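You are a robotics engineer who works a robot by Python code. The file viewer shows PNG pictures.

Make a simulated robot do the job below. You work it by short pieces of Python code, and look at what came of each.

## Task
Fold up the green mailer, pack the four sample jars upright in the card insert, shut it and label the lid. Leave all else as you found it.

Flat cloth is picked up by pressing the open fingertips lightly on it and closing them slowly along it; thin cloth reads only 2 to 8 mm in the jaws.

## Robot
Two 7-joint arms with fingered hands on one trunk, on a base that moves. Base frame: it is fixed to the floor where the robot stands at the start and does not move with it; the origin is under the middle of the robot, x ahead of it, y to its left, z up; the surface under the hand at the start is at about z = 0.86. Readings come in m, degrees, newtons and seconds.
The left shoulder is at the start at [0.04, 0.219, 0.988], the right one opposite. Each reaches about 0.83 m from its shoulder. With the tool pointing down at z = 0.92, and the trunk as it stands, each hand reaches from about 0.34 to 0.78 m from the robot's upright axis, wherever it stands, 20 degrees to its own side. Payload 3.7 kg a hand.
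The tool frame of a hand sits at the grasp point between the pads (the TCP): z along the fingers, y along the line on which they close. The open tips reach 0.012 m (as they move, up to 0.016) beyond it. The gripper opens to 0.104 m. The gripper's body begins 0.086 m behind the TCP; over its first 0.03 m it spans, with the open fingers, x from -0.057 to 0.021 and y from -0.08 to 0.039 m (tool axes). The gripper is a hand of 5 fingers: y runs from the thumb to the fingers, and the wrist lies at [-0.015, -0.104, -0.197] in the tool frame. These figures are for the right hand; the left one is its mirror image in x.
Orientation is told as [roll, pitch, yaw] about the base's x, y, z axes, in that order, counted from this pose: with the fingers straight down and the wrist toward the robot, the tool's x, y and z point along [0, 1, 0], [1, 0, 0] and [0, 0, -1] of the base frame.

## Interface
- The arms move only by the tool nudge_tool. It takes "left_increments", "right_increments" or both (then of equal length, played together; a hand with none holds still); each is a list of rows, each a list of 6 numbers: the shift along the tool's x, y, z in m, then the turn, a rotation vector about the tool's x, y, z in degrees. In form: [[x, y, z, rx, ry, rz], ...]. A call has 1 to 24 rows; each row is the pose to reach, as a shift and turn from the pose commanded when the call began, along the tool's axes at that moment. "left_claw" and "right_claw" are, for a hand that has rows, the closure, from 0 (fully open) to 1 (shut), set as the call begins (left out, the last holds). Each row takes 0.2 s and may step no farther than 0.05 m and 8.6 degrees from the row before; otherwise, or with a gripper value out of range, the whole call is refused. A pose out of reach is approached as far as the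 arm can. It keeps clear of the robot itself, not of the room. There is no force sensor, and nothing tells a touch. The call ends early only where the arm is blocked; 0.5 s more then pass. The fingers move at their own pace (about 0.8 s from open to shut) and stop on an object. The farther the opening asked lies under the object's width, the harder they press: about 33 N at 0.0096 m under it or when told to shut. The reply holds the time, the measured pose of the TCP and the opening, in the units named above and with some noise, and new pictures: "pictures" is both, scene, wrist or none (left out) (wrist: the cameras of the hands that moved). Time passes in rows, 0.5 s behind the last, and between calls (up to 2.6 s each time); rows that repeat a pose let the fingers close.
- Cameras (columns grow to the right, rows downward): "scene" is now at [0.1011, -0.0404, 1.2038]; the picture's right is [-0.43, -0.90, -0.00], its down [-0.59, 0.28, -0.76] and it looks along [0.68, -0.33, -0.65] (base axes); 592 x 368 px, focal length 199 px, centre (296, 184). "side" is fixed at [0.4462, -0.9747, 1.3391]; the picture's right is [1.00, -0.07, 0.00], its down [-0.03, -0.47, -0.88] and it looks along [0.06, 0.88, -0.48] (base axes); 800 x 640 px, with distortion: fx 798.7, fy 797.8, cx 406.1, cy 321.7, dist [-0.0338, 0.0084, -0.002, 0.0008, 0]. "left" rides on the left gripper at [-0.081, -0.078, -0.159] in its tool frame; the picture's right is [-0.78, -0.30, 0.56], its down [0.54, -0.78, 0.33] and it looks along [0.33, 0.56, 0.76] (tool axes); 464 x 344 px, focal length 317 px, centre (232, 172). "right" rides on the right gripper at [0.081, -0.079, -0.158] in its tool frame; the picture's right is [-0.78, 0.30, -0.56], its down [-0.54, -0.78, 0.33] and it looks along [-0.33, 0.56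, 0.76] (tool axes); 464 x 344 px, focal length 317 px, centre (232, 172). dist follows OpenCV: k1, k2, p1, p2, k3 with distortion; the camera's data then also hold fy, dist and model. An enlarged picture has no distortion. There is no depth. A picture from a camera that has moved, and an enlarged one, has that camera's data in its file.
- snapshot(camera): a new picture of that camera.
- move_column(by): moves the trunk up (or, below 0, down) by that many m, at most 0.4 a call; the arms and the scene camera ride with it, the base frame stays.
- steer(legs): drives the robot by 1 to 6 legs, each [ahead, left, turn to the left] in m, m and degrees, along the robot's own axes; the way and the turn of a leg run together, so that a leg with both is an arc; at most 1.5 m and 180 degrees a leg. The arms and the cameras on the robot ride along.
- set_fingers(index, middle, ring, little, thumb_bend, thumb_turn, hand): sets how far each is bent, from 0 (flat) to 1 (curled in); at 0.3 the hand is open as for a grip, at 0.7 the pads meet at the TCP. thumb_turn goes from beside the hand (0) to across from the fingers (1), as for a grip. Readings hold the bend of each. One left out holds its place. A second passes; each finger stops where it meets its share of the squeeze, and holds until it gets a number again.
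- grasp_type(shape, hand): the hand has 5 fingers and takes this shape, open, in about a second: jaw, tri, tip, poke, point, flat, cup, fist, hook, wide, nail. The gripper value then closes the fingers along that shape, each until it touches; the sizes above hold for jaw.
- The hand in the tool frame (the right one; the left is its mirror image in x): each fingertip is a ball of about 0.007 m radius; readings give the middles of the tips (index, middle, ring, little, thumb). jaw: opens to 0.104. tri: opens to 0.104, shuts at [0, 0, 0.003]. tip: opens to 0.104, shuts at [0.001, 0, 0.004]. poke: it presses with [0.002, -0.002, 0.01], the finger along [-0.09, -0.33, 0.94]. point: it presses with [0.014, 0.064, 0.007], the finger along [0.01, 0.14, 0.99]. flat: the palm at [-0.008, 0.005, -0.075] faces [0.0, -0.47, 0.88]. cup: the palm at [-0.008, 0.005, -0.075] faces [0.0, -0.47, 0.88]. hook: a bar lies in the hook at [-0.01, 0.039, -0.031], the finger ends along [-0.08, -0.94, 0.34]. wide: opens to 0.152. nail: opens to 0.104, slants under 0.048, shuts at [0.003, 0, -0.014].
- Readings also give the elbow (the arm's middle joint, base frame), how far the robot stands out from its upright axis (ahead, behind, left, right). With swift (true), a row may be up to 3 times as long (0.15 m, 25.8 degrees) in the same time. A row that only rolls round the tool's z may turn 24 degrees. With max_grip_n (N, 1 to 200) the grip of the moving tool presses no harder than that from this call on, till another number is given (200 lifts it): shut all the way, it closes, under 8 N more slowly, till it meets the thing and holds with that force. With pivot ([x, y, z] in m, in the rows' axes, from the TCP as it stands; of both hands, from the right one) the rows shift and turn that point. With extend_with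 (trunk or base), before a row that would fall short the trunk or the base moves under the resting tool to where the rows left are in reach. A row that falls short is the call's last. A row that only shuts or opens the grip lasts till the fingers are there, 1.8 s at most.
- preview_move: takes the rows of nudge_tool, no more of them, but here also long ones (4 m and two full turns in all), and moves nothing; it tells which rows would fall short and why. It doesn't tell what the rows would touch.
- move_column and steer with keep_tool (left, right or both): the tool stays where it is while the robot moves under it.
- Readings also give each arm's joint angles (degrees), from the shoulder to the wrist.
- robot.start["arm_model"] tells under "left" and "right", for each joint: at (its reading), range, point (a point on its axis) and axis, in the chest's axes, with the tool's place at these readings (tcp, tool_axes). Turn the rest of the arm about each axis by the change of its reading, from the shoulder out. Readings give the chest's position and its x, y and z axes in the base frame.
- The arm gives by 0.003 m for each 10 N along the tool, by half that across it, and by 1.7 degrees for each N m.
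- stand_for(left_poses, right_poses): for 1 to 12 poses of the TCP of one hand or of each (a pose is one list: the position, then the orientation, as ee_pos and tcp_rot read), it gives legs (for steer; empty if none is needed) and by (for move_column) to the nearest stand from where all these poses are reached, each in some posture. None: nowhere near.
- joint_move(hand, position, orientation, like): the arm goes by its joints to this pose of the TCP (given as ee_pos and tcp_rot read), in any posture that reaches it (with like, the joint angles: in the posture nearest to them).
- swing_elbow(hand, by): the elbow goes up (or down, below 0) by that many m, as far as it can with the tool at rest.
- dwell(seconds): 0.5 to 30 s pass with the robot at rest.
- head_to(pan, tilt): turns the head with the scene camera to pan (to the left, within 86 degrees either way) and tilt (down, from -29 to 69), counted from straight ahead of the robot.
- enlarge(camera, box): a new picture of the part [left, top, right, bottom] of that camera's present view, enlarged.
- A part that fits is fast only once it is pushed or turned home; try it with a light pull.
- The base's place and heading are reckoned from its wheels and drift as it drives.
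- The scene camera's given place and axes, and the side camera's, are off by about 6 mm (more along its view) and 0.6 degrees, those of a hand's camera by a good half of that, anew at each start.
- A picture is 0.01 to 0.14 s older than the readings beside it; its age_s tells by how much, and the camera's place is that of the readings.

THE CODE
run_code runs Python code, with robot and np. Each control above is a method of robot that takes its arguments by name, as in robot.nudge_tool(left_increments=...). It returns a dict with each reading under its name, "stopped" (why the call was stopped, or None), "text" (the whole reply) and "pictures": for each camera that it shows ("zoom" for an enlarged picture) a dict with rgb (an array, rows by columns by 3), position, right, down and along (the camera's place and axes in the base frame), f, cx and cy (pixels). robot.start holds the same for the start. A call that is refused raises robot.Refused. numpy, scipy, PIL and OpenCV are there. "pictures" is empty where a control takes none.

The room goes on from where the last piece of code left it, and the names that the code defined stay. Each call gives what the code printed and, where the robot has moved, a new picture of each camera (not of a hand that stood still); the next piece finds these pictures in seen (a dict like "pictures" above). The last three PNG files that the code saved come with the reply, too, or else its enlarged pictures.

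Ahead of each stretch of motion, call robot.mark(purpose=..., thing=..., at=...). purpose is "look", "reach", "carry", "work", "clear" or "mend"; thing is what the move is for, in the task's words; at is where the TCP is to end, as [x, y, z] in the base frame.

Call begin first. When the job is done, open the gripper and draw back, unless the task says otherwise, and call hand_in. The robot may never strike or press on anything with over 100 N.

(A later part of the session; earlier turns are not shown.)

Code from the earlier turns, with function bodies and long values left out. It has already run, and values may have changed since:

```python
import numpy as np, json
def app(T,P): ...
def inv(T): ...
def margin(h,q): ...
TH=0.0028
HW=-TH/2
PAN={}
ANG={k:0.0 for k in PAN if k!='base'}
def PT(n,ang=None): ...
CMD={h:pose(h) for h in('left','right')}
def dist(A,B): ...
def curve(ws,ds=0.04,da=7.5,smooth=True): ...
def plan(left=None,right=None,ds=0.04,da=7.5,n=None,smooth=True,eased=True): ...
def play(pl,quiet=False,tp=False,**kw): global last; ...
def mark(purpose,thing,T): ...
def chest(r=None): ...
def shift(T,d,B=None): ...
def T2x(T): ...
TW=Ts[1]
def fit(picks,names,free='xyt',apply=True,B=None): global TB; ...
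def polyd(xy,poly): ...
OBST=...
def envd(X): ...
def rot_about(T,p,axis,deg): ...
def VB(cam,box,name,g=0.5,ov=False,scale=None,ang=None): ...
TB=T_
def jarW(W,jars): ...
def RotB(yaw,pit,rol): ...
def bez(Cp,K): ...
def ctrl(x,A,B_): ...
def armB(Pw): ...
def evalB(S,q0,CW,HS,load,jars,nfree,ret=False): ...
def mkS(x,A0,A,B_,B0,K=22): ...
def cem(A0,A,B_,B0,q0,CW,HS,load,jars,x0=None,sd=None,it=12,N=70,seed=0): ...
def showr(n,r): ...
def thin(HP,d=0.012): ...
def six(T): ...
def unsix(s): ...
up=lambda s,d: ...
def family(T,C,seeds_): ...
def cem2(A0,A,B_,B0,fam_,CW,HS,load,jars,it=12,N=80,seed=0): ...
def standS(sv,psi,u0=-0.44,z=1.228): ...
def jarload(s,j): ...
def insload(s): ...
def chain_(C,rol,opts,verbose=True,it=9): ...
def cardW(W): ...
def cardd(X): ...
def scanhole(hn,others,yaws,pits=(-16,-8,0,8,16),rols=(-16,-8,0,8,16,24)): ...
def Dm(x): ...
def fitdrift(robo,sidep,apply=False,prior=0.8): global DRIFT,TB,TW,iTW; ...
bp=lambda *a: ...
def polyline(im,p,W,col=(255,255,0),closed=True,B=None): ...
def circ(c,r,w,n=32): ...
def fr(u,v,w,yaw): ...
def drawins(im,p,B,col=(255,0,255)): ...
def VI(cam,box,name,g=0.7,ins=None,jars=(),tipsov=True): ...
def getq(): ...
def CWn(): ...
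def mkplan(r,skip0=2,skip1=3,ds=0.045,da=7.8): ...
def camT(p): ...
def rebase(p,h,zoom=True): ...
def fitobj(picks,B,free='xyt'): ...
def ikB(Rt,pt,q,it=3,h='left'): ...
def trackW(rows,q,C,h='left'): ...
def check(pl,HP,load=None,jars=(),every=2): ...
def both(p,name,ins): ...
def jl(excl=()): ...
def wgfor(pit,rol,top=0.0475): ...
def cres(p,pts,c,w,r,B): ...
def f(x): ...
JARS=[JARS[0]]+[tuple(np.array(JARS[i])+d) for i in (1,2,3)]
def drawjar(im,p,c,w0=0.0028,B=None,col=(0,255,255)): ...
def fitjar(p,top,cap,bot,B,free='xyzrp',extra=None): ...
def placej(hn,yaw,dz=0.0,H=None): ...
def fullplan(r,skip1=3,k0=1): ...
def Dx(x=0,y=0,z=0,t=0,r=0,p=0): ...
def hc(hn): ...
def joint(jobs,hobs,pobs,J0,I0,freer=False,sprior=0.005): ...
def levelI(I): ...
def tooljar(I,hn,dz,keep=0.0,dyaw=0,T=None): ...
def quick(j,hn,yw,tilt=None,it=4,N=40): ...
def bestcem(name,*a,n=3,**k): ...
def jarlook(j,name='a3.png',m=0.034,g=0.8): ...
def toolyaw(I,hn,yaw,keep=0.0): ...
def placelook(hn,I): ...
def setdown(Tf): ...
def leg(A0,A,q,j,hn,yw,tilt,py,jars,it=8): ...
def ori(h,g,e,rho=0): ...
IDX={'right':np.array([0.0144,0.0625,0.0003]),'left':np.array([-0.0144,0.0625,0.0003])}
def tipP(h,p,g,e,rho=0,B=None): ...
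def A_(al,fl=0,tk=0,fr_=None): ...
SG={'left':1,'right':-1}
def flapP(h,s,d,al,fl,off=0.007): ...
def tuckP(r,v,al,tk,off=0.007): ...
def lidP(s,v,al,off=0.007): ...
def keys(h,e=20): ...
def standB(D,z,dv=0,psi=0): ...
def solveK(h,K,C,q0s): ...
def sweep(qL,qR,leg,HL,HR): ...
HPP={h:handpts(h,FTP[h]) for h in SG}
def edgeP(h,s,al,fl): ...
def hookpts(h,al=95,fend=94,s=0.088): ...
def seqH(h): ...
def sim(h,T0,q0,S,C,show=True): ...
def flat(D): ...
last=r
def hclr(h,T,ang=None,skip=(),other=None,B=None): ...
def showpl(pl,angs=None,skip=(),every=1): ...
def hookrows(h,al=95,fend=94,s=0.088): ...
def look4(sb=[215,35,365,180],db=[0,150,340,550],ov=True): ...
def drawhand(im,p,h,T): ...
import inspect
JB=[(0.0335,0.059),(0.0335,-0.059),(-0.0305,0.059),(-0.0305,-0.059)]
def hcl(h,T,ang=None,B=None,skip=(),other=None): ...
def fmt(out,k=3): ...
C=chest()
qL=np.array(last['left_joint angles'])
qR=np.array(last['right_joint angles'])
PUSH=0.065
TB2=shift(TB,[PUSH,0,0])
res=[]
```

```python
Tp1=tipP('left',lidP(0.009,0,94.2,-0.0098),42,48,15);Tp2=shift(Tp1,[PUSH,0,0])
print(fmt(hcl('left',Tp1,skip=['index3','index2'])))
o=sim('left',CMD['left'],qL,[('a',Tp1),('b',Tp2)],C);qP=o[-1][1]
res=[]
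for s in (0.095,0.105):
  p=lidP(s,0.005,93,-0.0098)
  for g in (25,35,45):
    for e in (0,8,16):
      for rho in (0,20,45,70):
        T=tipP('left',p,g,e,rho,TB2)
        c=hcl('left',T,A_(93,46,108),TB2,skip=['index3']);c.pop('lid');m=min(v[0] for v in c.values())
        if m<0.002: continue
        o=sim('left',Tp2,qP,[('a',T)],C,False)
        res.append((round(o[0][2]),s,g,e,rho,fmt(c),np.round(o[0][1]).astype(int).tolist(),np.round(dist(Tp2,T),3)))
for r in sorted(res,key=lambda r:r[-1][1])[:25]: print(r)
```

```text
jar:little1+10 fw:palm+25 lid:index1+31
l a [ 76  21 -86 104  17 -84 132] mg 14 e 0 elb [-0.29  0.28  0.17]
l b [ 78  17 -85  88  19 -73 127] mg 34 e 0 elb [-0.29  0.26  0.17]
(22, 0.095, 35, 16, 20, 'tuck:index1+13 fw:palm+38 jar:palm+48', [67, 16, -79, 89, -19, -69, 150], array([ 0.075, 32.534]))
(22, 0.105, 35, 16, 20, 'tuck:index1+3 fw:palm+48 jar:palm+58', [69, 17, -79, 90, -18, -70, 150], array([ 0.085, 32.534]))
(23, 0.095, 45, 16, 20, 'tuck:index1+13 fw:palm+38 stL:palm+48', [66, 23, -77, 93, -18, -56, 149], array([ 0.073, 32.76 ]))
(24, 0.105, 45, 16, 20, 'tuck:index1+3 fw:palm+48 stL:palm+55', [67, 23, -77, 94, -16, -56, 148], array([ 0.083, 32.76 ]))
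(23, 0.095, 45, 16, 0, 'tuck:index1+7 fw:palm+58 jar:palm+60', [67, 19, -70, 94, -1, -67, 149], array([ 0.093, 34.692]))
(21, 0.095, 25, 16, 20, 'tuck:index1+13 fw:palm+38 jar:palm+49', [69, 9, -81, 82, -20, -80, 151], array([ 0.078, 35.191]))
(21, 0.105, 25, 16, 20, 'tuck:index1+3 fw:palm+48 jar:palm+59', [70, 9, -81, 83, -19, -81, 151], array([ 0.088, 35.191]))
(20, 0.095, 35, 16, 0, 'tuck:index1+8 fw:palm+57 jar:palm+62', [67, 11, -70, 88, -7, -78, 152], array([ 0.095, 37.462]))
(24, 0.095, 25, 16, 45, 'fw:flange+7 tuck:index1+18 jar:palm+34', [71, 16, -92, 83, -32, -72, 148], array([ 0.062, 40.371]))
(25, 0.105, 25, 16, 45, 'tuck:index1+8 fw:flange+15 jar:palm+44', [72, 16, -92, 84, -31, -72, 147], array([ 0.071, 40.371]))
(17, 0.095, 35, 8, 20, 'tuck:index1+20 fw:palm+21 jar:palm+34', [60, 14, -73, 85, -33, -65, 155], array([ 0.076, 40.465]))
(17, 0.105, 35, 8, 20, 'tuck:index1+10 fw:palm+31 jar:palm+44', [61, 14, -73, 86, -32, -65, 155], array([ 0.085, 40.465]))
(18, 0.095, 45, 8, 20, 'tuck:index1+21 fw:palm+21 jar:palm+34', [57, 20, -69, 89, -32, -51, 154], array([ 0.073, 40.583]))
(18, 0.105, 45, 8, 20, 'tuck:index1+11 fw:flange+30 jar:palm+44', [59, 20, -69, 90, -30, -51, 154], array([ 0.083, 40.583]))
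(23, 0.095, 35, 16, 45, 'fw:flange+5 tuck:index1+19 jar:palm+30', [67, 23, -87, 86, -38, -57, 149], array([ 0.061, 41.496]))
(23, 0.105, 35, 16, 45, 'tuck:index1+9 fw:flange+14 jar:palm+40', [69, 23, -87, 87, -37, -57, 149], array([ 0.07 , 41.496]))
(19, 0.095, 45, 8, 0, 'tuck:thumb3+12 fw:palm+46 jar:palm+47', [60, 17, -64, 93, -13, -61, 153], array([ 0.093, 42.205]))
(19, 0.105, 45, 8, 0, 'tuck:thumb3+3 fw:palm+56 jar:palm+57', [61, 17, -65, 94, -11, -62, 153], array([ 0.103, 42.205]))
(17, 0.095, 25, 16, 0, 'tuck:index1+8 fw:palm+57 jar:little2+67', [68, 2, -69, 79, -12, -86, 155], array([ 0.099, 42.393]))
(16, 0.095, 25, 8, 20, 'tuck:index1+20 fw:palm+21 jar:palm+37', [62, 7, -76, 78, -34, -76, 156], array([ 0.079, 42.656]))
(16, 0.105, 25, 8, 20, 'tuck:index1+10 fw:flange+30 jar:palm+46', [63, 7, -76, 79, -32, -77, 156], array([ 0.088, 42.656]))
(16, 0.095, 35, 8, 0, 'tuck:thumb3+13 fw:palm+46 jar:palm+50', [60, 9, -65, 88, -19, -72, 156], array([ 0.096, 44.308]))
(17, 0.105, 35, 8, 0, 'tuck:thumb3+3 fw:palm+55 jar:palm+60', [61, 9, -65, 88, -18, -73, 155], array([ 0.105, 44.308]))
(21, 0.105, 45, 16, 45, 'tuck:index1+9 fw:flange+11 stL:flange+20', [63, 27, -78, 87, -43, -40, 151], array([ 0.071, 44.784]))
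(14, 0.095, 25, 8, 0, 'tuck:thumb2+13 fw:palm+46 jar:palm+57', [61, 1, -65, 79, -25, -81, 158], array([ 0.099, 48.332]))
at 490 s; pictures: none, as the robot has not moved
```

```python
res=[]
for g in (10,25,40,55):
  for e in (45,55,65):
    for rho in (30,55,75,95):
        T0=tipP('right',tuckP(0.052,-0.005,93,0,0.011),g,e,rho,TB2)
        T1=tipP('right',tuckP(0.048,-0.005,93,50),g,e-8,rho,TB2)
        T2=tipP('right',tuckP(0.048,-0.005,93,105),g,e-15,rho,TB2)
        o=sim('right',CMD['right'],qR,[('a',T0),('b',T1),('c',T2)],C,False)
        c=[hcl('right',T,A_(93,46,k),TB2) for T,k in((T0,0),(T1,50),(T2,105))]
        c2=[hcl('right',T,A_(93,46,k),TB2,skip=['index3','index2']) for T,k in((T0,0),(T1,50),(T2,105))]
        res.append((round(min(x[2] for x in o)),g,e,rho,[fmt(x,1) for x in c],[fmt(x,1) for x in c2],[np.round(x[1]).astype(int).tolist() for x in(o[0],o[2])],round(min(x[4] for x in o)),round(1e3*max(x[3] for x in o)),np.round(dist(CMD['right'],T0),2).tolist()))
for r in res:
    if r[0]>5 and r[-2]<2: print(*r)
```

```text
['tuck:index1+16', 'tuck:thumb3+17', 'tuck:thumb3+21'] [[78, 16, -55, 84, 23, -65, 41], [60, 23, -59, 104, -6, -61, 58]] 61 0 [0.25, 53.27]
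15 10 65 55 ['tuck:index3-5', 'tuck:index2+0', 'tuck:index3+0'] ['tuck:thumb3+15', 'tuck:thumb3+15', 'tuck:thumb3+23'] [[87, -5, -55, 63, 13, -93, 74], [73, 5, -66, 92, -2, -98, 92]] 71 0 [0.26, 37.53]
15 10 65 75 ['tuck:index3-5', 'tuck:index2+0', 'tuck:index3+0'] ['tuck:index1+17', 'tuck:thumb3+17', 'tuck:thumb3+24'] [[83, 5, -53, 74, 20, -85, 56], [68, 14, -62, 101, -1, -84, 73]] 70 0 [0.25, 41.5]
15 10 65 95 ['tuck:index2-5', 'tuck:index2+0', 'tuck:index3+0'] ['tuck:index1+16', 'tuck:thumb3+16', 'tuck:thumb3+23'] [[84, 13, -53, 76, 34, -73, 35], [67, 22, -58, 104, 9, -69, 53]] 68 0 [0.25, 52.98]
15 25 45 30 ['tuck:index3-7', 'tuck:index2-4', 'tuck:index3+0'] ['tuck:index1+17', 'tuck:thumb3+15', 'tuck:thumb3+22'] [[75, -4, -50, 74, -4, -87, 94], [59, 3, -59, 94, -22, -86, 111]] 70 0 [0.27, 25.47]
15 25 45 55 ['tuck:index3-7', 'tuck:index2-5', 'tuck:index3+0'] ['tuck:index1+16', 'tuck:index1+16', 'tuck:thumb3+21'] [[69, 7, -49, 86, 1, -71, 73], [51, 12, -55, 101, -26, -65, 91]] 65 0 [0.25, 27.63]
15 25 45 75 ['tuck:index2-7', 'tuck:index2-5', 'tuck:index3+0'] ['tuck:index1+14', 'tuck:index1+14', 'tuck:thumb3+20'] [[69, 17, -52, 88, 13, -55, 56], [47, 19, -50, 101, -21, -45, 73]] 45 0 [0.25, 41.74]
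15 25 45 95 ['tuck:index2-8', 'tuck:index2-5', 'tuck:index3+0'] ['tuck:little1+9', 'tuck:little1+10', 'tuck:ring1+10'] [[76, 25, -59, 83, 34, -38, 33], [49, 25, -47, 99, -4, -28, 47]] 28 0 [0.26, 59.25]
15 25 55 30 ['tuck:index2-6', 'tuck:index2-2', 'tuck:index3+0'] ['tuck:thumb3+15', 'tuck:thumb3+15', 'tuck:thumb3+24'] [[82, -6, -51, 66, 6, -92, 89], [66, 3, -60, 93, -9, -94, 106]] 71 0 [0.27, 29.05]
15 25 55 55 ['tuck:index2-7', 'tuck:index2-2', 'tuck:index3+0'] ['tuck:index1+16', 'tuck:thumb3+17', 'tuck:thumb3+23'] [[76, 6, -49, 81, 11, -79, 67], [58, 13, -56, 102, -11, -75, 84]] 69 0 [0.25, 29.27]
15 25 55 75 ['tuck:index2-7', 'tuck:index2-3', 'tuck:index3+0'] ['tuck:index1+14', 'tuck:index1+16', 'tuck:thumb3+21'] [[76, 15, -51, 84, 25, -65, 49], [55, 22, -53, 104, -4, -57, 66]] 57 0 [0.25, 41.84]
15 25 55 95 ['tuck:index2-7', 'tuck:index2-2', 'tuck:index3+0'] ['tuck:little1+9', 'tuck:ring1+7', 'tuck:ring1+11'] [[80, 22, -56, 79, 46, -50, 23], [57, 29, -52, 101, 13, -39, 41]] 39 0 [0.25, 58.57]
14 25 65 30 ['tuck:index3-4', 'tuck:index3+0', 'tuck:index3+0'] ['tuck:thumb3+14', 'tuck:thumb3+15', 'tuck:thumb3+26'] [[90, -8, -53, 54, 17, -95, 84], [75, 3, -62, 90, 6, -100, 104]] 72 0 [0.27, 35.15]
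15 25 65 55 ['tuck:index2-5', 'tuck:index2+0', 'tuck:index3+0'] ['tuck:index1+17', 'tuck:thumb3+17', 'tuck:thumb3+25'] [[83, 4, -50, 73, 21, -86, 62], [66, 13, -57, 101, 3, -83, 79]] 70 0 [0.25, 33.85]
15 25 65 75 ['tuck:index2-5', 'tuck:index2+0', 'tuck:index3+0'] ['tuck:index1+16', 'tuck:thumb3+16', 'tuck:thumb3+23'] [[82, 12, -51, 76, 34, -73, 42], [63, 22, -54, 104, 11, -66, 60]] 66 0 [0.25, 44.17]
15 25 65 95 ['tuck:index2-4', 'tuck:index3+0', 'tuck:index3+0'] ['tuck:ring1+9', 'tuck:ring1+7', 'tuck:ring1+14'] [[85, 18, -53, 71, 53, -61, 16], [65, 29, -53, 100, 28, -50, 35]] 50 0 [0.26, 59.44]
15 40 45 30 ['tuck:index2-8', 'tuck:index2-4', 'tuck:index3+0'] ['tuck:index1+14', 'tuck:index1+15', 'tuck:thumb3+24'] [[71, 4, -44, 83, 8, -77, 82], [52, 10, -49, 103, -12, -70, 98]] 69 0 [0.26, 13.2]
15 40 45 55 ['tuck:index2-8', 'tuck:index2-5', 'tuck:index3+0'] ['tuck:index1+12', 'tuck:index1+12', 'tuck:thumb3+21'] [[69, 16, -47, 87, 20, -56, 61], [46, 18, -44, 102, -9, -44, 77]] 44 0 [0.25, 28.23]
15 40 45 75 ['tuck:index2-8', 'tuck:index2-4', 'tuck:index3+0'] ['tuck:little1+8', 'tuck:index1+9', 'tuck:middle1+15'] [[74, 25, -56, 82, 40, -37, 39], [46, 24, -43, 97, 6, -25, 52]] 25 0 [0.25, 46.81]
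15 40 45 95 ['tuck:ring1-9', 'tuck:little1-6', 'tuck:ring1-3'] ['tuck:ring1-9', 'tuck:little1-6', 'tuck:ring1-3'] [[85, 29, -73, 70, 90, -21, -13], [59, 33, -56, 88, 46, -6, 12]] 6 0 [0.26, 66.19]
15 40 55 30 ['tuck:index2-6', 'tuck:index2-1', 'tuck:index3+0'] ['tuck:index1+15', 'tuck:thumb3+17', 'tuck:thumb3+26'] [[78, 2, -46, 76, 16, -84, 76], [59, 10, -50, 102, -1, -80, 93]] 70 0 [0.26, 19.82]
15 40 55 55 ['tuck:index2-7', 'tuck:index2-2', 'tuck:index3+0'] ['tuck:index1+13', 'tuck:index1+15', 'tuck:thumb3+22'] [[75, 14, -48, 82, 29, -67, 54], [54, 20, -48, 104, 5, -56, 71]] 56 0 [0.25, 30.99]
15 40 55 75 ['tuck:index2-7', 'tuck:index2-2', 'tuck:index3+0'] ['tuck:little1+9', 'tuck:ring1+11', 'tuck:ring1+12'] [[78, 22, -53, 78, 48, -50, 29], [54, 27, -47, 100, 20, -37, 47]] 37 0 [0.25, 48.02]
15 40 55 95 ['tuck:ring1-8', 'tuck:ring1-8', 'tuck:ring1-6'] ['tuck:ring1-8', 'tuck:ring1-8', 'tuck:ring1-6'] [[83, 23, -58, 66, 80, -42, -12], [63, 34, -56, 91, 56, -21, 6]] 21 0 [0.26, 66.65]
15 40 65 30 ['tuck:index2-4', 'tuck:index3+0', 'tuck:index3+0'] ['tuck:index1+17', 'tuck:thumb3+17', 'tuck:thumb3+28'] [[86, 0, -48, 66, 23, -90, 71], [67, 10, -53, 99, 10, -88, 89]] 71 0 [0.26, 28.47]
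15 40 65 55 ['tuck:index2-4', 'tuck:index3+0', 'tuck:index3+0'] ['tuck:index1+15', 'tuck:thumb3+16', 'tuck:thumb3+25'] [[82, 11, -48, 75, 35, -75, 47], [61, 20, -49, 103, 17, -67, 65]] 67 0 [0.25, 36.33]
15 40 65 75 ['tuck:index2-4', 'tuck:index3+0', 'tuck:index3+0'] ['tuck:little1+10', 'tuck:ring1+8', 'tuck:ring1+12'] [[83, 17, -51, 71, 54, -62, 22], [62, 28, -49, 99, 32, -49, 41]] 49 0 [0.25, 51.08]
15 40 65 95 ['tuck:index2-3', 'tuck:ring1-5', 'tuck:index3+0'] ['tuck:ring1-3', 'tuck:ring1-5', 'tuck:ring1+1'] [[87, 18, -53, 57, 77, -57, -14], [66, 32, -52, 90, 62, -37, 3]] 37 0 [0.26, 68.41]
15 55 45 30 ['tuck:index2-8', 'tuck:index2-3', 'tuck:index3+0'] ['tuck:index1+10', 'tuck:index1+11', 'tuck:index1+20'] [[70, 12, -42, 84, 27, -66, 68], [48, 16, -40, 104, 9, -54, 83]] 54 0 [0.25, 12.2]
15 55 45 55 ['tuck:index2-8', 'tuck:index2-4', 'tuck:index3+0'] ['tuck:index1+6', 'tuck:index1+7', 'tuck:index1+16'] [[73, 23, -51, 80, 49, -41, 40], [48, 25, -42, 97, 23, -27, 55]] 27 0 [0.25, 35.67]
15 55 45 75 ['tuck:ring1-8', 'tuck:index2-3', 'tuck:index3+0'] ['tuck:ring1-8', 'tuck:ring1-2', 'tuck:ring1+2'] [[80, 27, -62, 68, 93, -28, -9], [65, 35, -66, 86, 79, 0, 3]] 0 0 [0.26, 55.41]
15 55 45 95 ['tuck:middle1-9', 'tuck:middle1-9', 'tuck:ring1-9'] ['tuck:middle1-9', 'tuck:middle1-9', 'tuck:ring1-9'] [[81, 18, -53, 45, 119, -45, -60], [56, 24, -41, 71, 125, -32, -74]] 15 0 [0.27, 75.28]
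15 55 55 30 ['tuck:index2-6', 'tuck:index2-0', 'tuck:index3+0'] ['tuck:index1+12', 'tuck:index1+14', 'tuck:index1+25'] [[77, 10, -43, 78, 31, -75, 62], [56, 17, -43, 103, 17, -65, 78]] 65 0 [0.25, 19.7]
15 55 55 55 ['tuck:index2-6', 'tuck:index2-0', 'tuck:index3+0'] ['tuck:index1+10', 'tuck:index1+11', 'tuck:ring1+15'] [[77, 20, -49, 76, 53, -54, 33], [55, 27, -44, 99, 32, -40, 50]] 40 0 [0.25, 38.79]
15 55 55 75 ['tuck:ring1-7', 'tuck:ring1-6', 'tuck:ring1-2'] ['tuck:ring1-7', 'tuck:ring1-6', 'tuck:ring1-2'] [[81, 22, -54, 64, 82, -45, -6], [61, 32, -52, 89, 69, -23, 6]] 23 0 [0.26, 57.37]
15 55 55 95 ['tuck:middle2-8', 'tuck:middle1-9', 'tuck:middle1-9'] ['tuck:middle2-8', 'tuck:middle1-9', 'tuck:middle1-9'] [[87, 15, -51, 39, 106, -55, -51], [62, 27, -45, 73, 109, -36, -53]] 32 0 [0.27, 76.63]
15 55 65 30 ['tuck:index2-4', 'tuck:index3+0', 'tuck:index3+0'] ['tuck:index1+15', 'tuck:thumb3+18', 'tuck:thumb3+27'] [[84, 7, -45, 70, 35, -82, 56], [63, 16, -45, 101, 24, -76, 73]] 69 0 [0.26, 28.76]
15 55 65 55 ['tuck:index2-3', 'tuck:index3+0', 'tuck:index3+0'] ['tuck:little1+12', 'tuck:ring1+10', 'tuck:ring1+14'] [[83, 16, -48, 69, 54, -66, 28], [61, 26, -45, 98, 40, -52, 45]] 52 0 [0.25, 43.94]
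15 55 65 75 ['tuck:ring1-7', 'tuck:ring1-8', 'tuck:ring1-4'] ['tuck:ring1-7', 'tuck:ring1-8', 'tuck:ring1-4'] [[86, 17, -51, 57, 77, -59, -6], [64, 30, -48, 88, 67, -39, 8]] 39 0 [0.26, 60.8]
15 55 65 95 ['tuck:middle2-6', 'tuck:middle2-8', 'tuck:ring2-5'] ['tuck:middle2-6', 'tuck:middle2-8', 'tuck:ring2-5'] [[94, 8, -50, 25, 98, -66, -50], [68, 27, -46, 73, 97, -45, -39]] 44 0 [0.27, 79.03]
at 490 s; pictures: none, as the robot has not moved
```

```python
pc=lidP(0.009,0,94.2,-0.0098)
Lw=[tipP('left',[0.015,0.045,0.102],49,43,18),tipP('left',pc+[-0.016,0.003,0.004],43,47,15),tipP('left',pc+[0.002,0,0],42,48,15),tipP('left',pc+[PUSH/2,0,0],42,48,15),tipP('left',pc+[PUSH+0.001,0,0],42,48,15)]
Rw=[tipP('right',[-0.008,-0.092,0.135],52,41,22),tipP('right',[0.03,-0.06,0.235],40,50,30),tipP('right',[0.05,-0.015,0.293],30,58,35,TB2)]
pl=plan(left=Lw,right=Rw,ds=0.014,da=5)
def showp(pl,angs=None,Bs=None,skip=(),every=1,k=2):
    C=chest();Q={h:trackW(pl[h],np.array(last[h+'_joint angles']),C,h) for h in pl};N=len(next(iter(pl.values())))
    for i in range(N):
        if i%every and i<N-1: continue
        s='';B=TB if Bs is None else Bs[i]
        for h in pl:
            o='left' if h=='right' else 'right';To=pl[o][i] if o in pl else CMD[o]
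            s+='%s %s mg%.0f J6 %.0f %s | '%(h[0],np.round(app(inv(B)@pl[h][i],IDX[h]),3),margin(h,Q[h][i]).min(),Q[h][i][5],fmt(hcl(h,pl[h][i],None if angs is None else angs[i],B,skip,(o,To)),k))
        print(i,s)
    print({h:np.round(Q[h][-1]).astype(int) for h in pl});return Q
Bs=[shift(TB,[max(0,app(inv(TB)@T,IDX['left'])[0]-pc[0]),0,0]) for T in pl['left']]
Q=showp(pl,Bs=Bs)
```

```text
0 l [-0.011  0.096  0.097] mg13 J6 -58 stL:middle1+13 swL:middle2+13 | r [-0.013 -0.099  0.102] mg12 J6 -68 swR:ring1+19 stR:middle1+19 | 
1 l [-0.007  0.087  0.099] mg13 J6 -62 stL:ring1+7 swL:ring1+7 | r [-0.011 -0.097  0.115] mg12 J6 -72 swR:ring1+26 stR:ring1+26 | 
2 l [-0.003  0.077  0.101] mg14 J6 -66 stL:ring1+5 swL:ring1+6 | r [-0.009 -0.094  0.128] mg12 J6 -76 stR:ring1+36 swR:ring1+37 | 
3 l [0.001 0.068 0.102] mg15 J6 -69 stL:little1+2 swL:little1+3 | r [-0.007 -0.09   0.141] mg12 J6 -81 stR:ring1+48 swR:ring1+49 | 
4 l [0.006 0.059 0.102] mg17 J6 -72 stL:little1+3 swL:little1+5 | r [-0.004 -0.087  0.154] mg13 J6 -85 lfR:index3+58 stR:little1+60 | 
5 l [0.011 0.051 0.102] mg18 J6 -75 stL:little1+7 fw:little2+8 | r [-0.    -0.084  0.167] mg14 J6 -89 lfR:index3+59 stR:little1+73 | 
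6 l [0.017 0.043 0.102] mg20 J6 -78 fw:little2+9 stL:little1+14 | r [ 0.004 -0.08   0.181] mg15 J6 -92 lfR:index3+59 HAND:cam+64 | 
7 l [0.022 0.034 0.099] mg23 J6 -80 fw:little2+9 stL:little1+20 | r [ 0.009 -0.076  0.194] mg17 J6 -95 HAND:cam+59 lfR:index3+60 | 
8 l [0.028 0.025 0.096] mg25 J6 -82 fw:little2+8 jar:little1+19 | r [ 0.014 -0.072  0.206] mg17 J6 -98 HAND:flange+54 lfR:index3+61 | 
9 l [0.035 0.017 0.091] mg28 J6 -83 fw:little2+10 jar:little1+16 | r [ 0.02  -0.068  0.217] mg15 J6 -100 HAND:flange+38 tuck:index3+60 | 
10 l [0.041 0.01  0.087] mg31 J6 -84 jar:little1+12 fw:little2+13 | r [ 0.026 -0.063  0.228] mg14 J6 -101 HAND:flange+28 tuck:index3+55 | 
11 l [0.049 0.005 0.082] mg30 J6 -85 jar:little1+9 fw:little3+17 | r [ 0.032 -0.059  0.237] mg13 J6 -102 HAND:flange+25 tuck:index3+49 | 
12 l [0.057 0.002 0.079] mg30 J6 -85 jar:little1+8 lid:index3+13 | r [ 0.039 -0.054  0.246] mg12 J6 -103 HAND:flange+28 tuck:index3+43 | 
13 l [0.068 0.    0.076] mg31 J6 -84 lid:index3+1 bw:index3+6 | r [ 0.048 -0.049  0.254] mg11 J6 -104 tuck:index3+35 HAND:palm+36 | 
14 l [ 0.07  -0.     0.076] mg33 J6 -82 lid:index3-0 bw:index3+4 | r [ 0.048 -0.044  0.262] mg11 J6 -104 tuck:index3+35 HAND:little2+40 | 
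15 l [ 0.07  -0.     0.076] mg34 J6 -81 lid:index3-0 bw:index3+4 | r [ 0.047 -0.039  0.269] mg11 J6 -104 tuck:index3+37 HAND:little2+42 | 
16 l [ 0.07  -0.     0.076] mg36 J6 -79 lid:index3-0 bw:index3+4 | r [ 0.046 -0.033  0.276] mg12 J6 -103 tuck:index3+38 HAND:little2+45 | 
17 l [ 0.07  -0.     0.076] mg38 J6 -77 lid:index3-0 bw:index3+4 | r [ 0.046 -0.028  0.282] mg12 J6 -103 tuck:index3+39 HAND:little2+50 | 
18 l [ 0.07  -0.     0.076] mg40 J6 -75 lid:index3-0 bw:index3+4 | r [ 0.047 -0.022  0.288] mg14 J6 -101 tuck:index3+41 HAND:little2+55 | 
19 l [0.07  0.    0.076] mg40 J6 -74 lid:index3-0 bw:index3+4 | r [ 0.048 -0.017  0.291] mg15 J6 -100 tuck:index3+41 HAND:little2+60 | 
20 l [ 0.07  -0.     0.076] mg40 J6 -73 lid:index3-0 bw:index3+4 | r [ 0.049 -0.015  0.293] mg15 J6 -100 tuck:index3+42 HAND:little2+62 | 
{'left': array([ 78,  17, -85,  88,  19, -73, 127]), 'right': array([  84,    3,  -50,   83,   18, -100,   82])}
at 490 s; pictures: none, as the robot has not moved
```

```python
Lw=[tipP('left',[0.012,0.055,0.114],49,44,18),tipP('left',pc+[-0.018,0.004,0.009],43,47,15),tipP('left',pc+[0.002,0,0.001],42,48,15),tipP('left',pc+[PUSH/2,0,0.001],42,48,15),tipP('left',pc+[PUSH+0.001,0,0.001],42,48,15)]
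Rw=[tipP('right',[-0.008,-0.097,0.135],54,40,23),tipP('right',[0.03,-0.075,0.235],47,48,35),tipP('right',[0.05,-0.02,0.293],36,56,42,TB2)]
pl=plan(left=Lw,right=Rw,ds=0.014,da=5)
Bs=[shift(TB,[max(0,app(inv(TB)@T,IDX['left'])[0]-pc[0]),0,0]) for T in pl['left']]
Q=showp(pl,Bs=Bs,every=2)
ok=all(min(v[0] for v in hcl(h,T,None,B,['index3']).values())>0.006 for h in pl for T,B in zip(pl[h],Bs));print(ok)
if ok:
    mark('mend','push the mailer back from the table edge',pl['left'][-1]);play(pl);TBold=TB.copy();TB=TB2.copy()
    p1,p2,p3,p4=look4([225,25,365,165],[60,130,420,540])
```

```text
0 l [-0.011  0.097  0.098] mg12 J6 -59 swL:ring1+15 stL:middle1+15 | r [-0.013 -0.1    0.102] mg12 J6 -67 stR:middle1+19 swR:middle2+19 | 
2 l [-0.002  0.079  0.109] mg14 J6 -67 stL:ring1+14 swL:little1+15 | r [-0.009 -0.098  0.129] mg12 J6 -72 stR:ring1+39 swR:ring1+39 | 
4 l [0.007 0.062 0.114] mg16 J6 -74 stL:little1+17 swL:little1+18 | r [-0.003 -0.094  0.156] mg12 J6 -77 lfR:index3+53 stR:ring1+64 | 
6 l [0.018 0.045 0.112] mg20 J6 -80 fw:little2+22 stL:little1+22 | r [ 0.005 -0.089  0.184] mg14 J6 -82 lfR:index3+52 lid:index3+72 | 
8 l [0.029 0.027 0.104] mg25 J6 -83 fw:little2+17 jar:little1+29 | r [ 0.016 -0.083  0.21 ] mg17 J6 -85 lfR:index3+54 lid:index3+63 | 
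10 l [0.041 0.011 0.093] mg30 J6 -85 fw:little2+16 jar:little1+19 | r [ 0.028 -0.076  0.232] mg21 J6 -87 tuck:index3+53 HAND:thumb1+55 | 
12 l [0.056 0.003 0.083] mg30 J6 -85 jar:little1+12 lid:index3+14 | r [ 0.042 -0.069  0.249] mg25 J6 -90 tuck:index3+40 HAND:thumb1+43 | 
14 l [ 0.07  -0.     0.077] mg32 J6 -83 lid:index3-0 bw:index3+5 | r [ 0.052 -0.058  0.264] mg24 J6 -91 tuck:index3+31 HAND:thumb1+46 | 
16 l [ 0.07  -0.     0.077] mg36 J6 -79 lid:index3-0 bw:index3+5 | r [ 0.049 -0.045  0.278] mg23 J6 -92 tuck:index3+36 HAND:thumb1+54 | 
18 l [0.07  0.    0.077] mg40 J6 -75 lid:index3-0 bw:index3+5 | r [ 0.049 -0.029  0.288] mg24 J6 -91 tuck:index3+40 HAND:little2+60 | 
20 l [ 0.07  -0.     0.077] mg40 J6 -73 lid:index3-0 bw:index3+5 | r [ 0.049 -0.02   0.293] mg24 J6 -91 tuck:index3+42 HAND:little2+63 | 
{'left': array([ 79,  17, -86,  88,  20, -73, 128]), 'right': array([ 80,  10, -47,  91,  22, -91,  72])}
True
t=494.4 stop=None chest z 1.104
 left [ 0.0794 -0.0272  0.058 ] rpy [-41.1  -9.7  36.8] err(mm,deg) [-1.9 -0.2  0.8] [-0.2  0.2  0. ] gap 0.0961 point q [ 79.  18. -86.  89.  20. -73. 128.] elb [-0.22  0.28  0.18]
 right [ 0.0581 -0.0136  0.265 ] rpy [ 26.6 -21.8 -17.1] err(mm,deg) [0.1 2.4 1.1] [0.  0.2 0.2] gap 0.0000 point q [ 79.   9. -46.  92.  21. -92.  71.] elb [-0.21 -0.27  0.19]
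at 494 s; pictures: scene, right, left, side, a3.png, a1.png, a2.png
```

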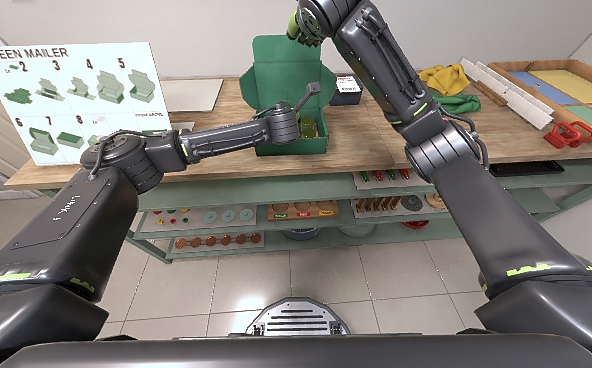

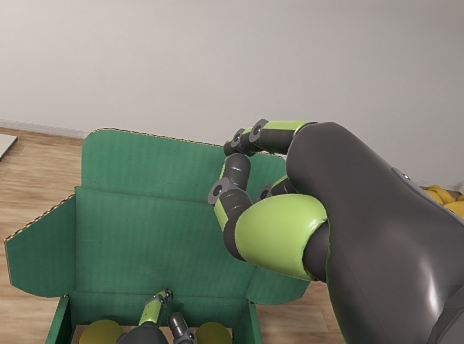

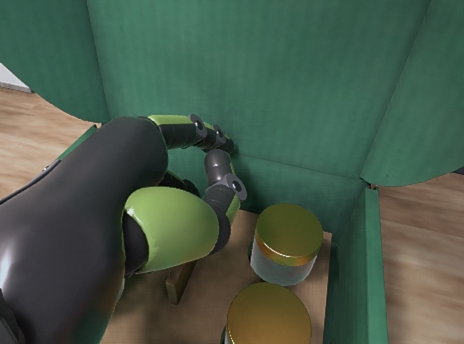

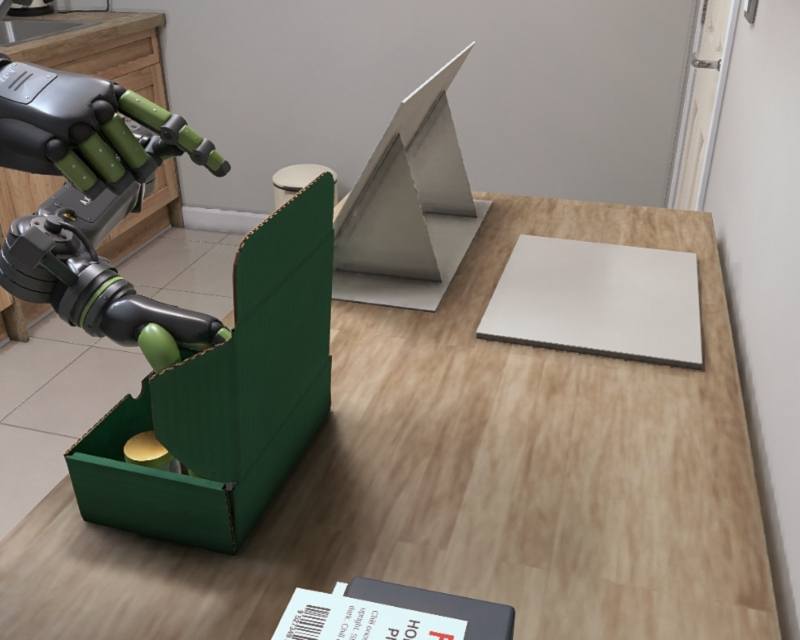

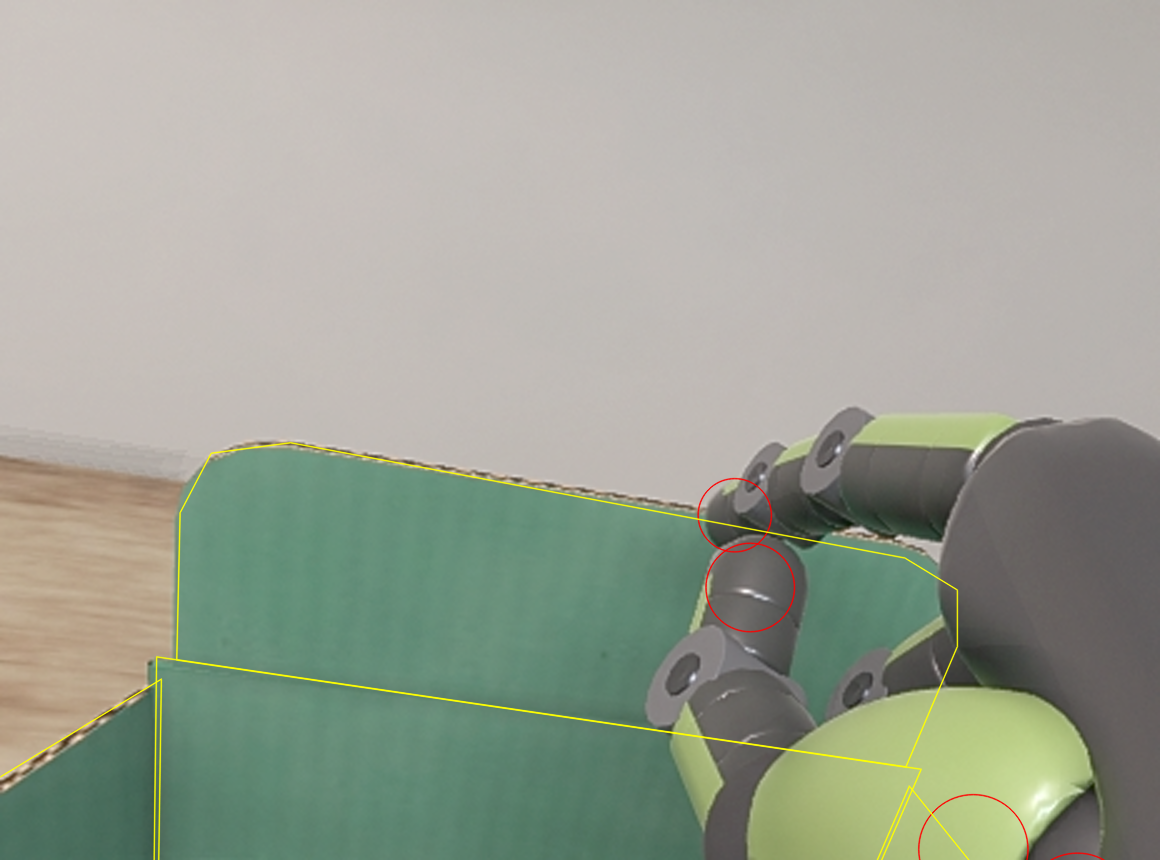

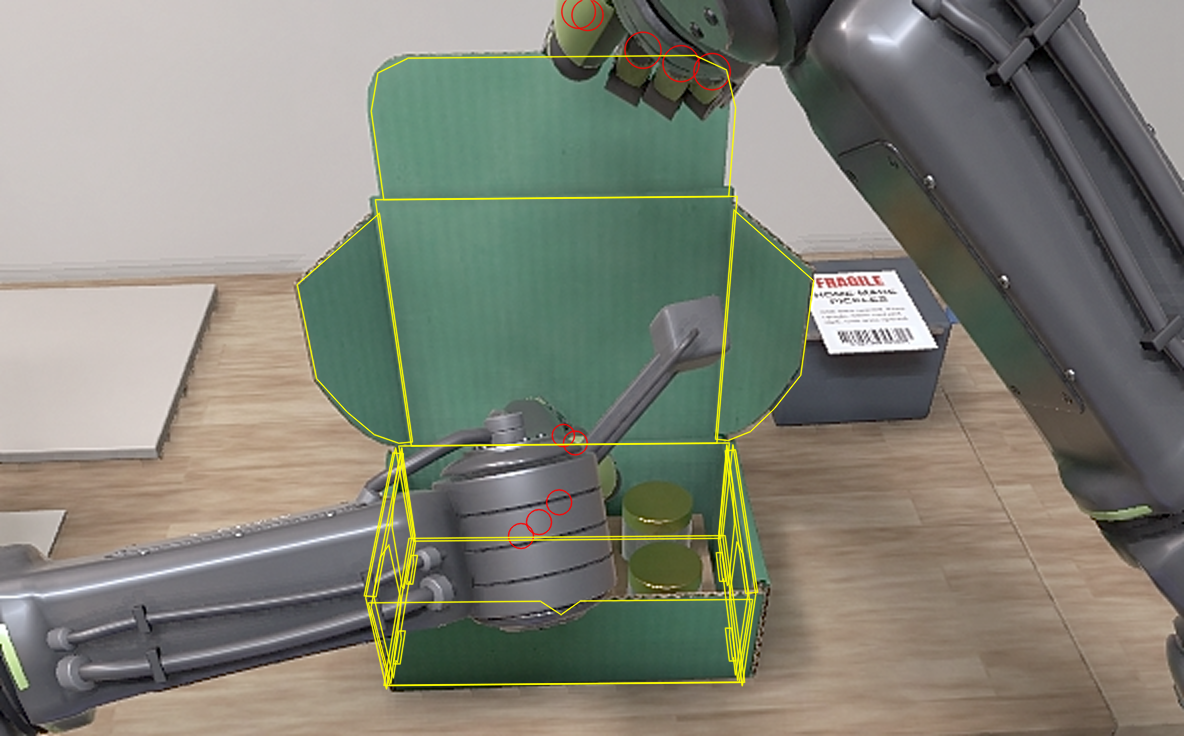

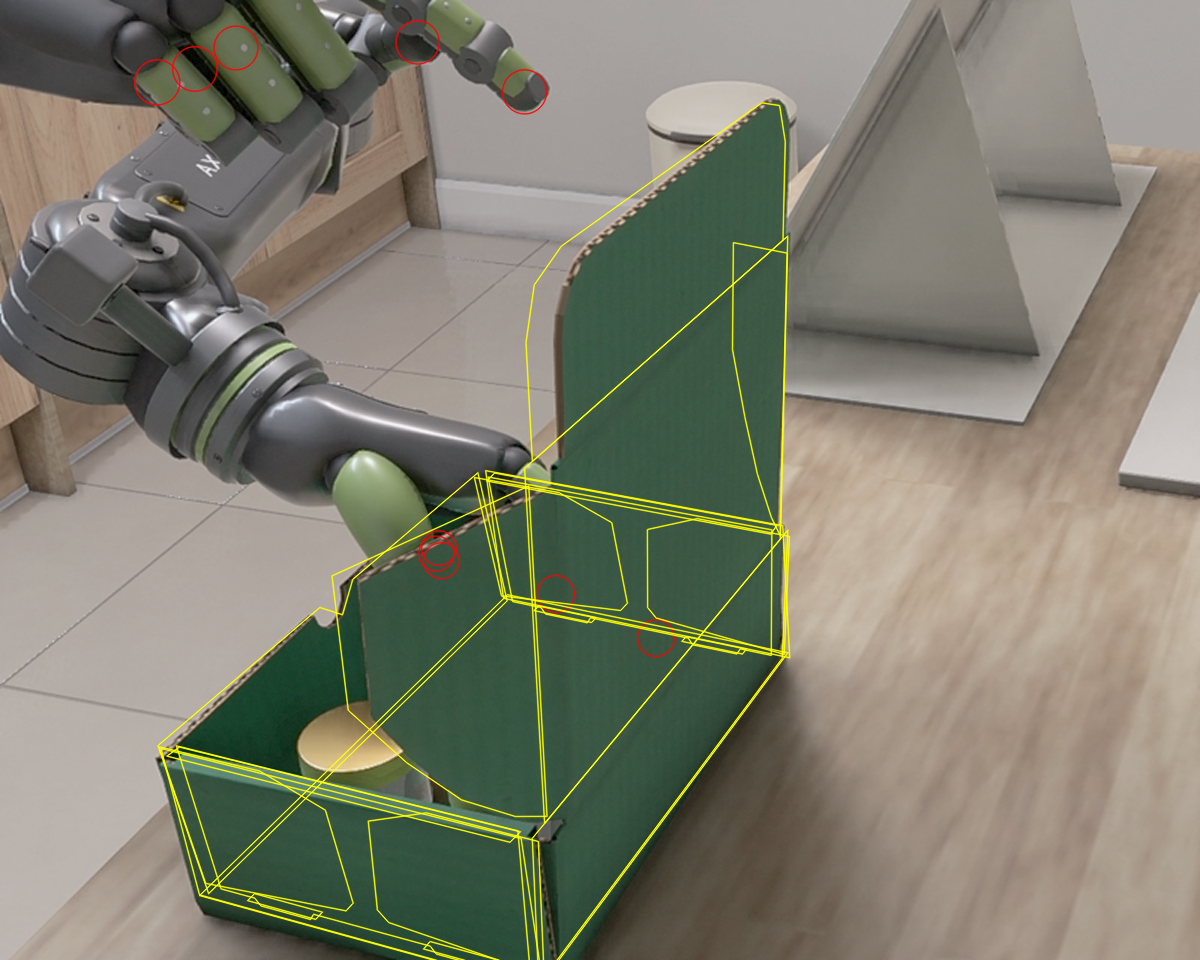

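```python
print(last['left_bend'],last['left_fingertips'],last['right_bend'])
picks=[(p2,157,760,'swR',-0.0732,-0.1768,HW-TH/2),(p2,203,912,'swR',-0.0732,-0.1081,HW-TH/2),(p2,540,840,'swR',0.0732,-0.1768,HW-TH/2),(p2,553,465,'lid',0.2796,-0.0971,HW),(p2,360,583,'lfR',0.2523,-0.1561,HW-TH/2),
(p1,297,279,'lfL',0.2523,0.1561,HW),(p1,371,198,'lid',0.2796,0.0971,HW),(p1,732,188,'lid',0.2796,-0.0971,HW),(p1,765,592,'fw',-0.1397,-0.1051,HW),(p1,392,690,'fw',-0.0717,0.1051,HW-TH/2),(p4,148,660,'lid',0.2796,0.0971,HW)]
T_,a_=fit(picks,['lid','lfL','lfR'],apply=True)
p3=VB('left',[0,0,464,344],'a.png',0.7,True);p4=VB('right',[0,110,320,344],'a3.png',0.7,True);p2=VB('side',[40,150,400,570],'a2.png',0.6,True)
```

```text
[0.29, 1.0, 1.0, 1.0, 0.99, 0.87] [[-0.0141, 0.0623, 0.0003], [0.01, -0.0076, -0.057], [0.0248, -0.0101, -0.0631], [0.0367, -0.0098, -0.0673], [-0.0174, 0.0317, -0.0268]] [0.29, 1.0, 1.0, 1.0, 0.99, 0.87]
base {'x': np.float64(0.0026), 'y': np.float64(-0.0013), 't': np.float64(2.2939)} in TW [-0.0233 -0.0455 -2.4486] {'lid': 0.3, 'lfL': 47.9, 'lfR': 47.8} res mm [ 2.2  1.3 -0.4 -0.4 -1.   1.5  0.4  1.3 -0.2  0.1 -0.4  3.5  0.1  0.4 -0.6  0.8 -3.2  0.4  2.1  0.1 -0.  -1.8]
at 494 s; pictures: a.png, a3.png, a2.png
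```

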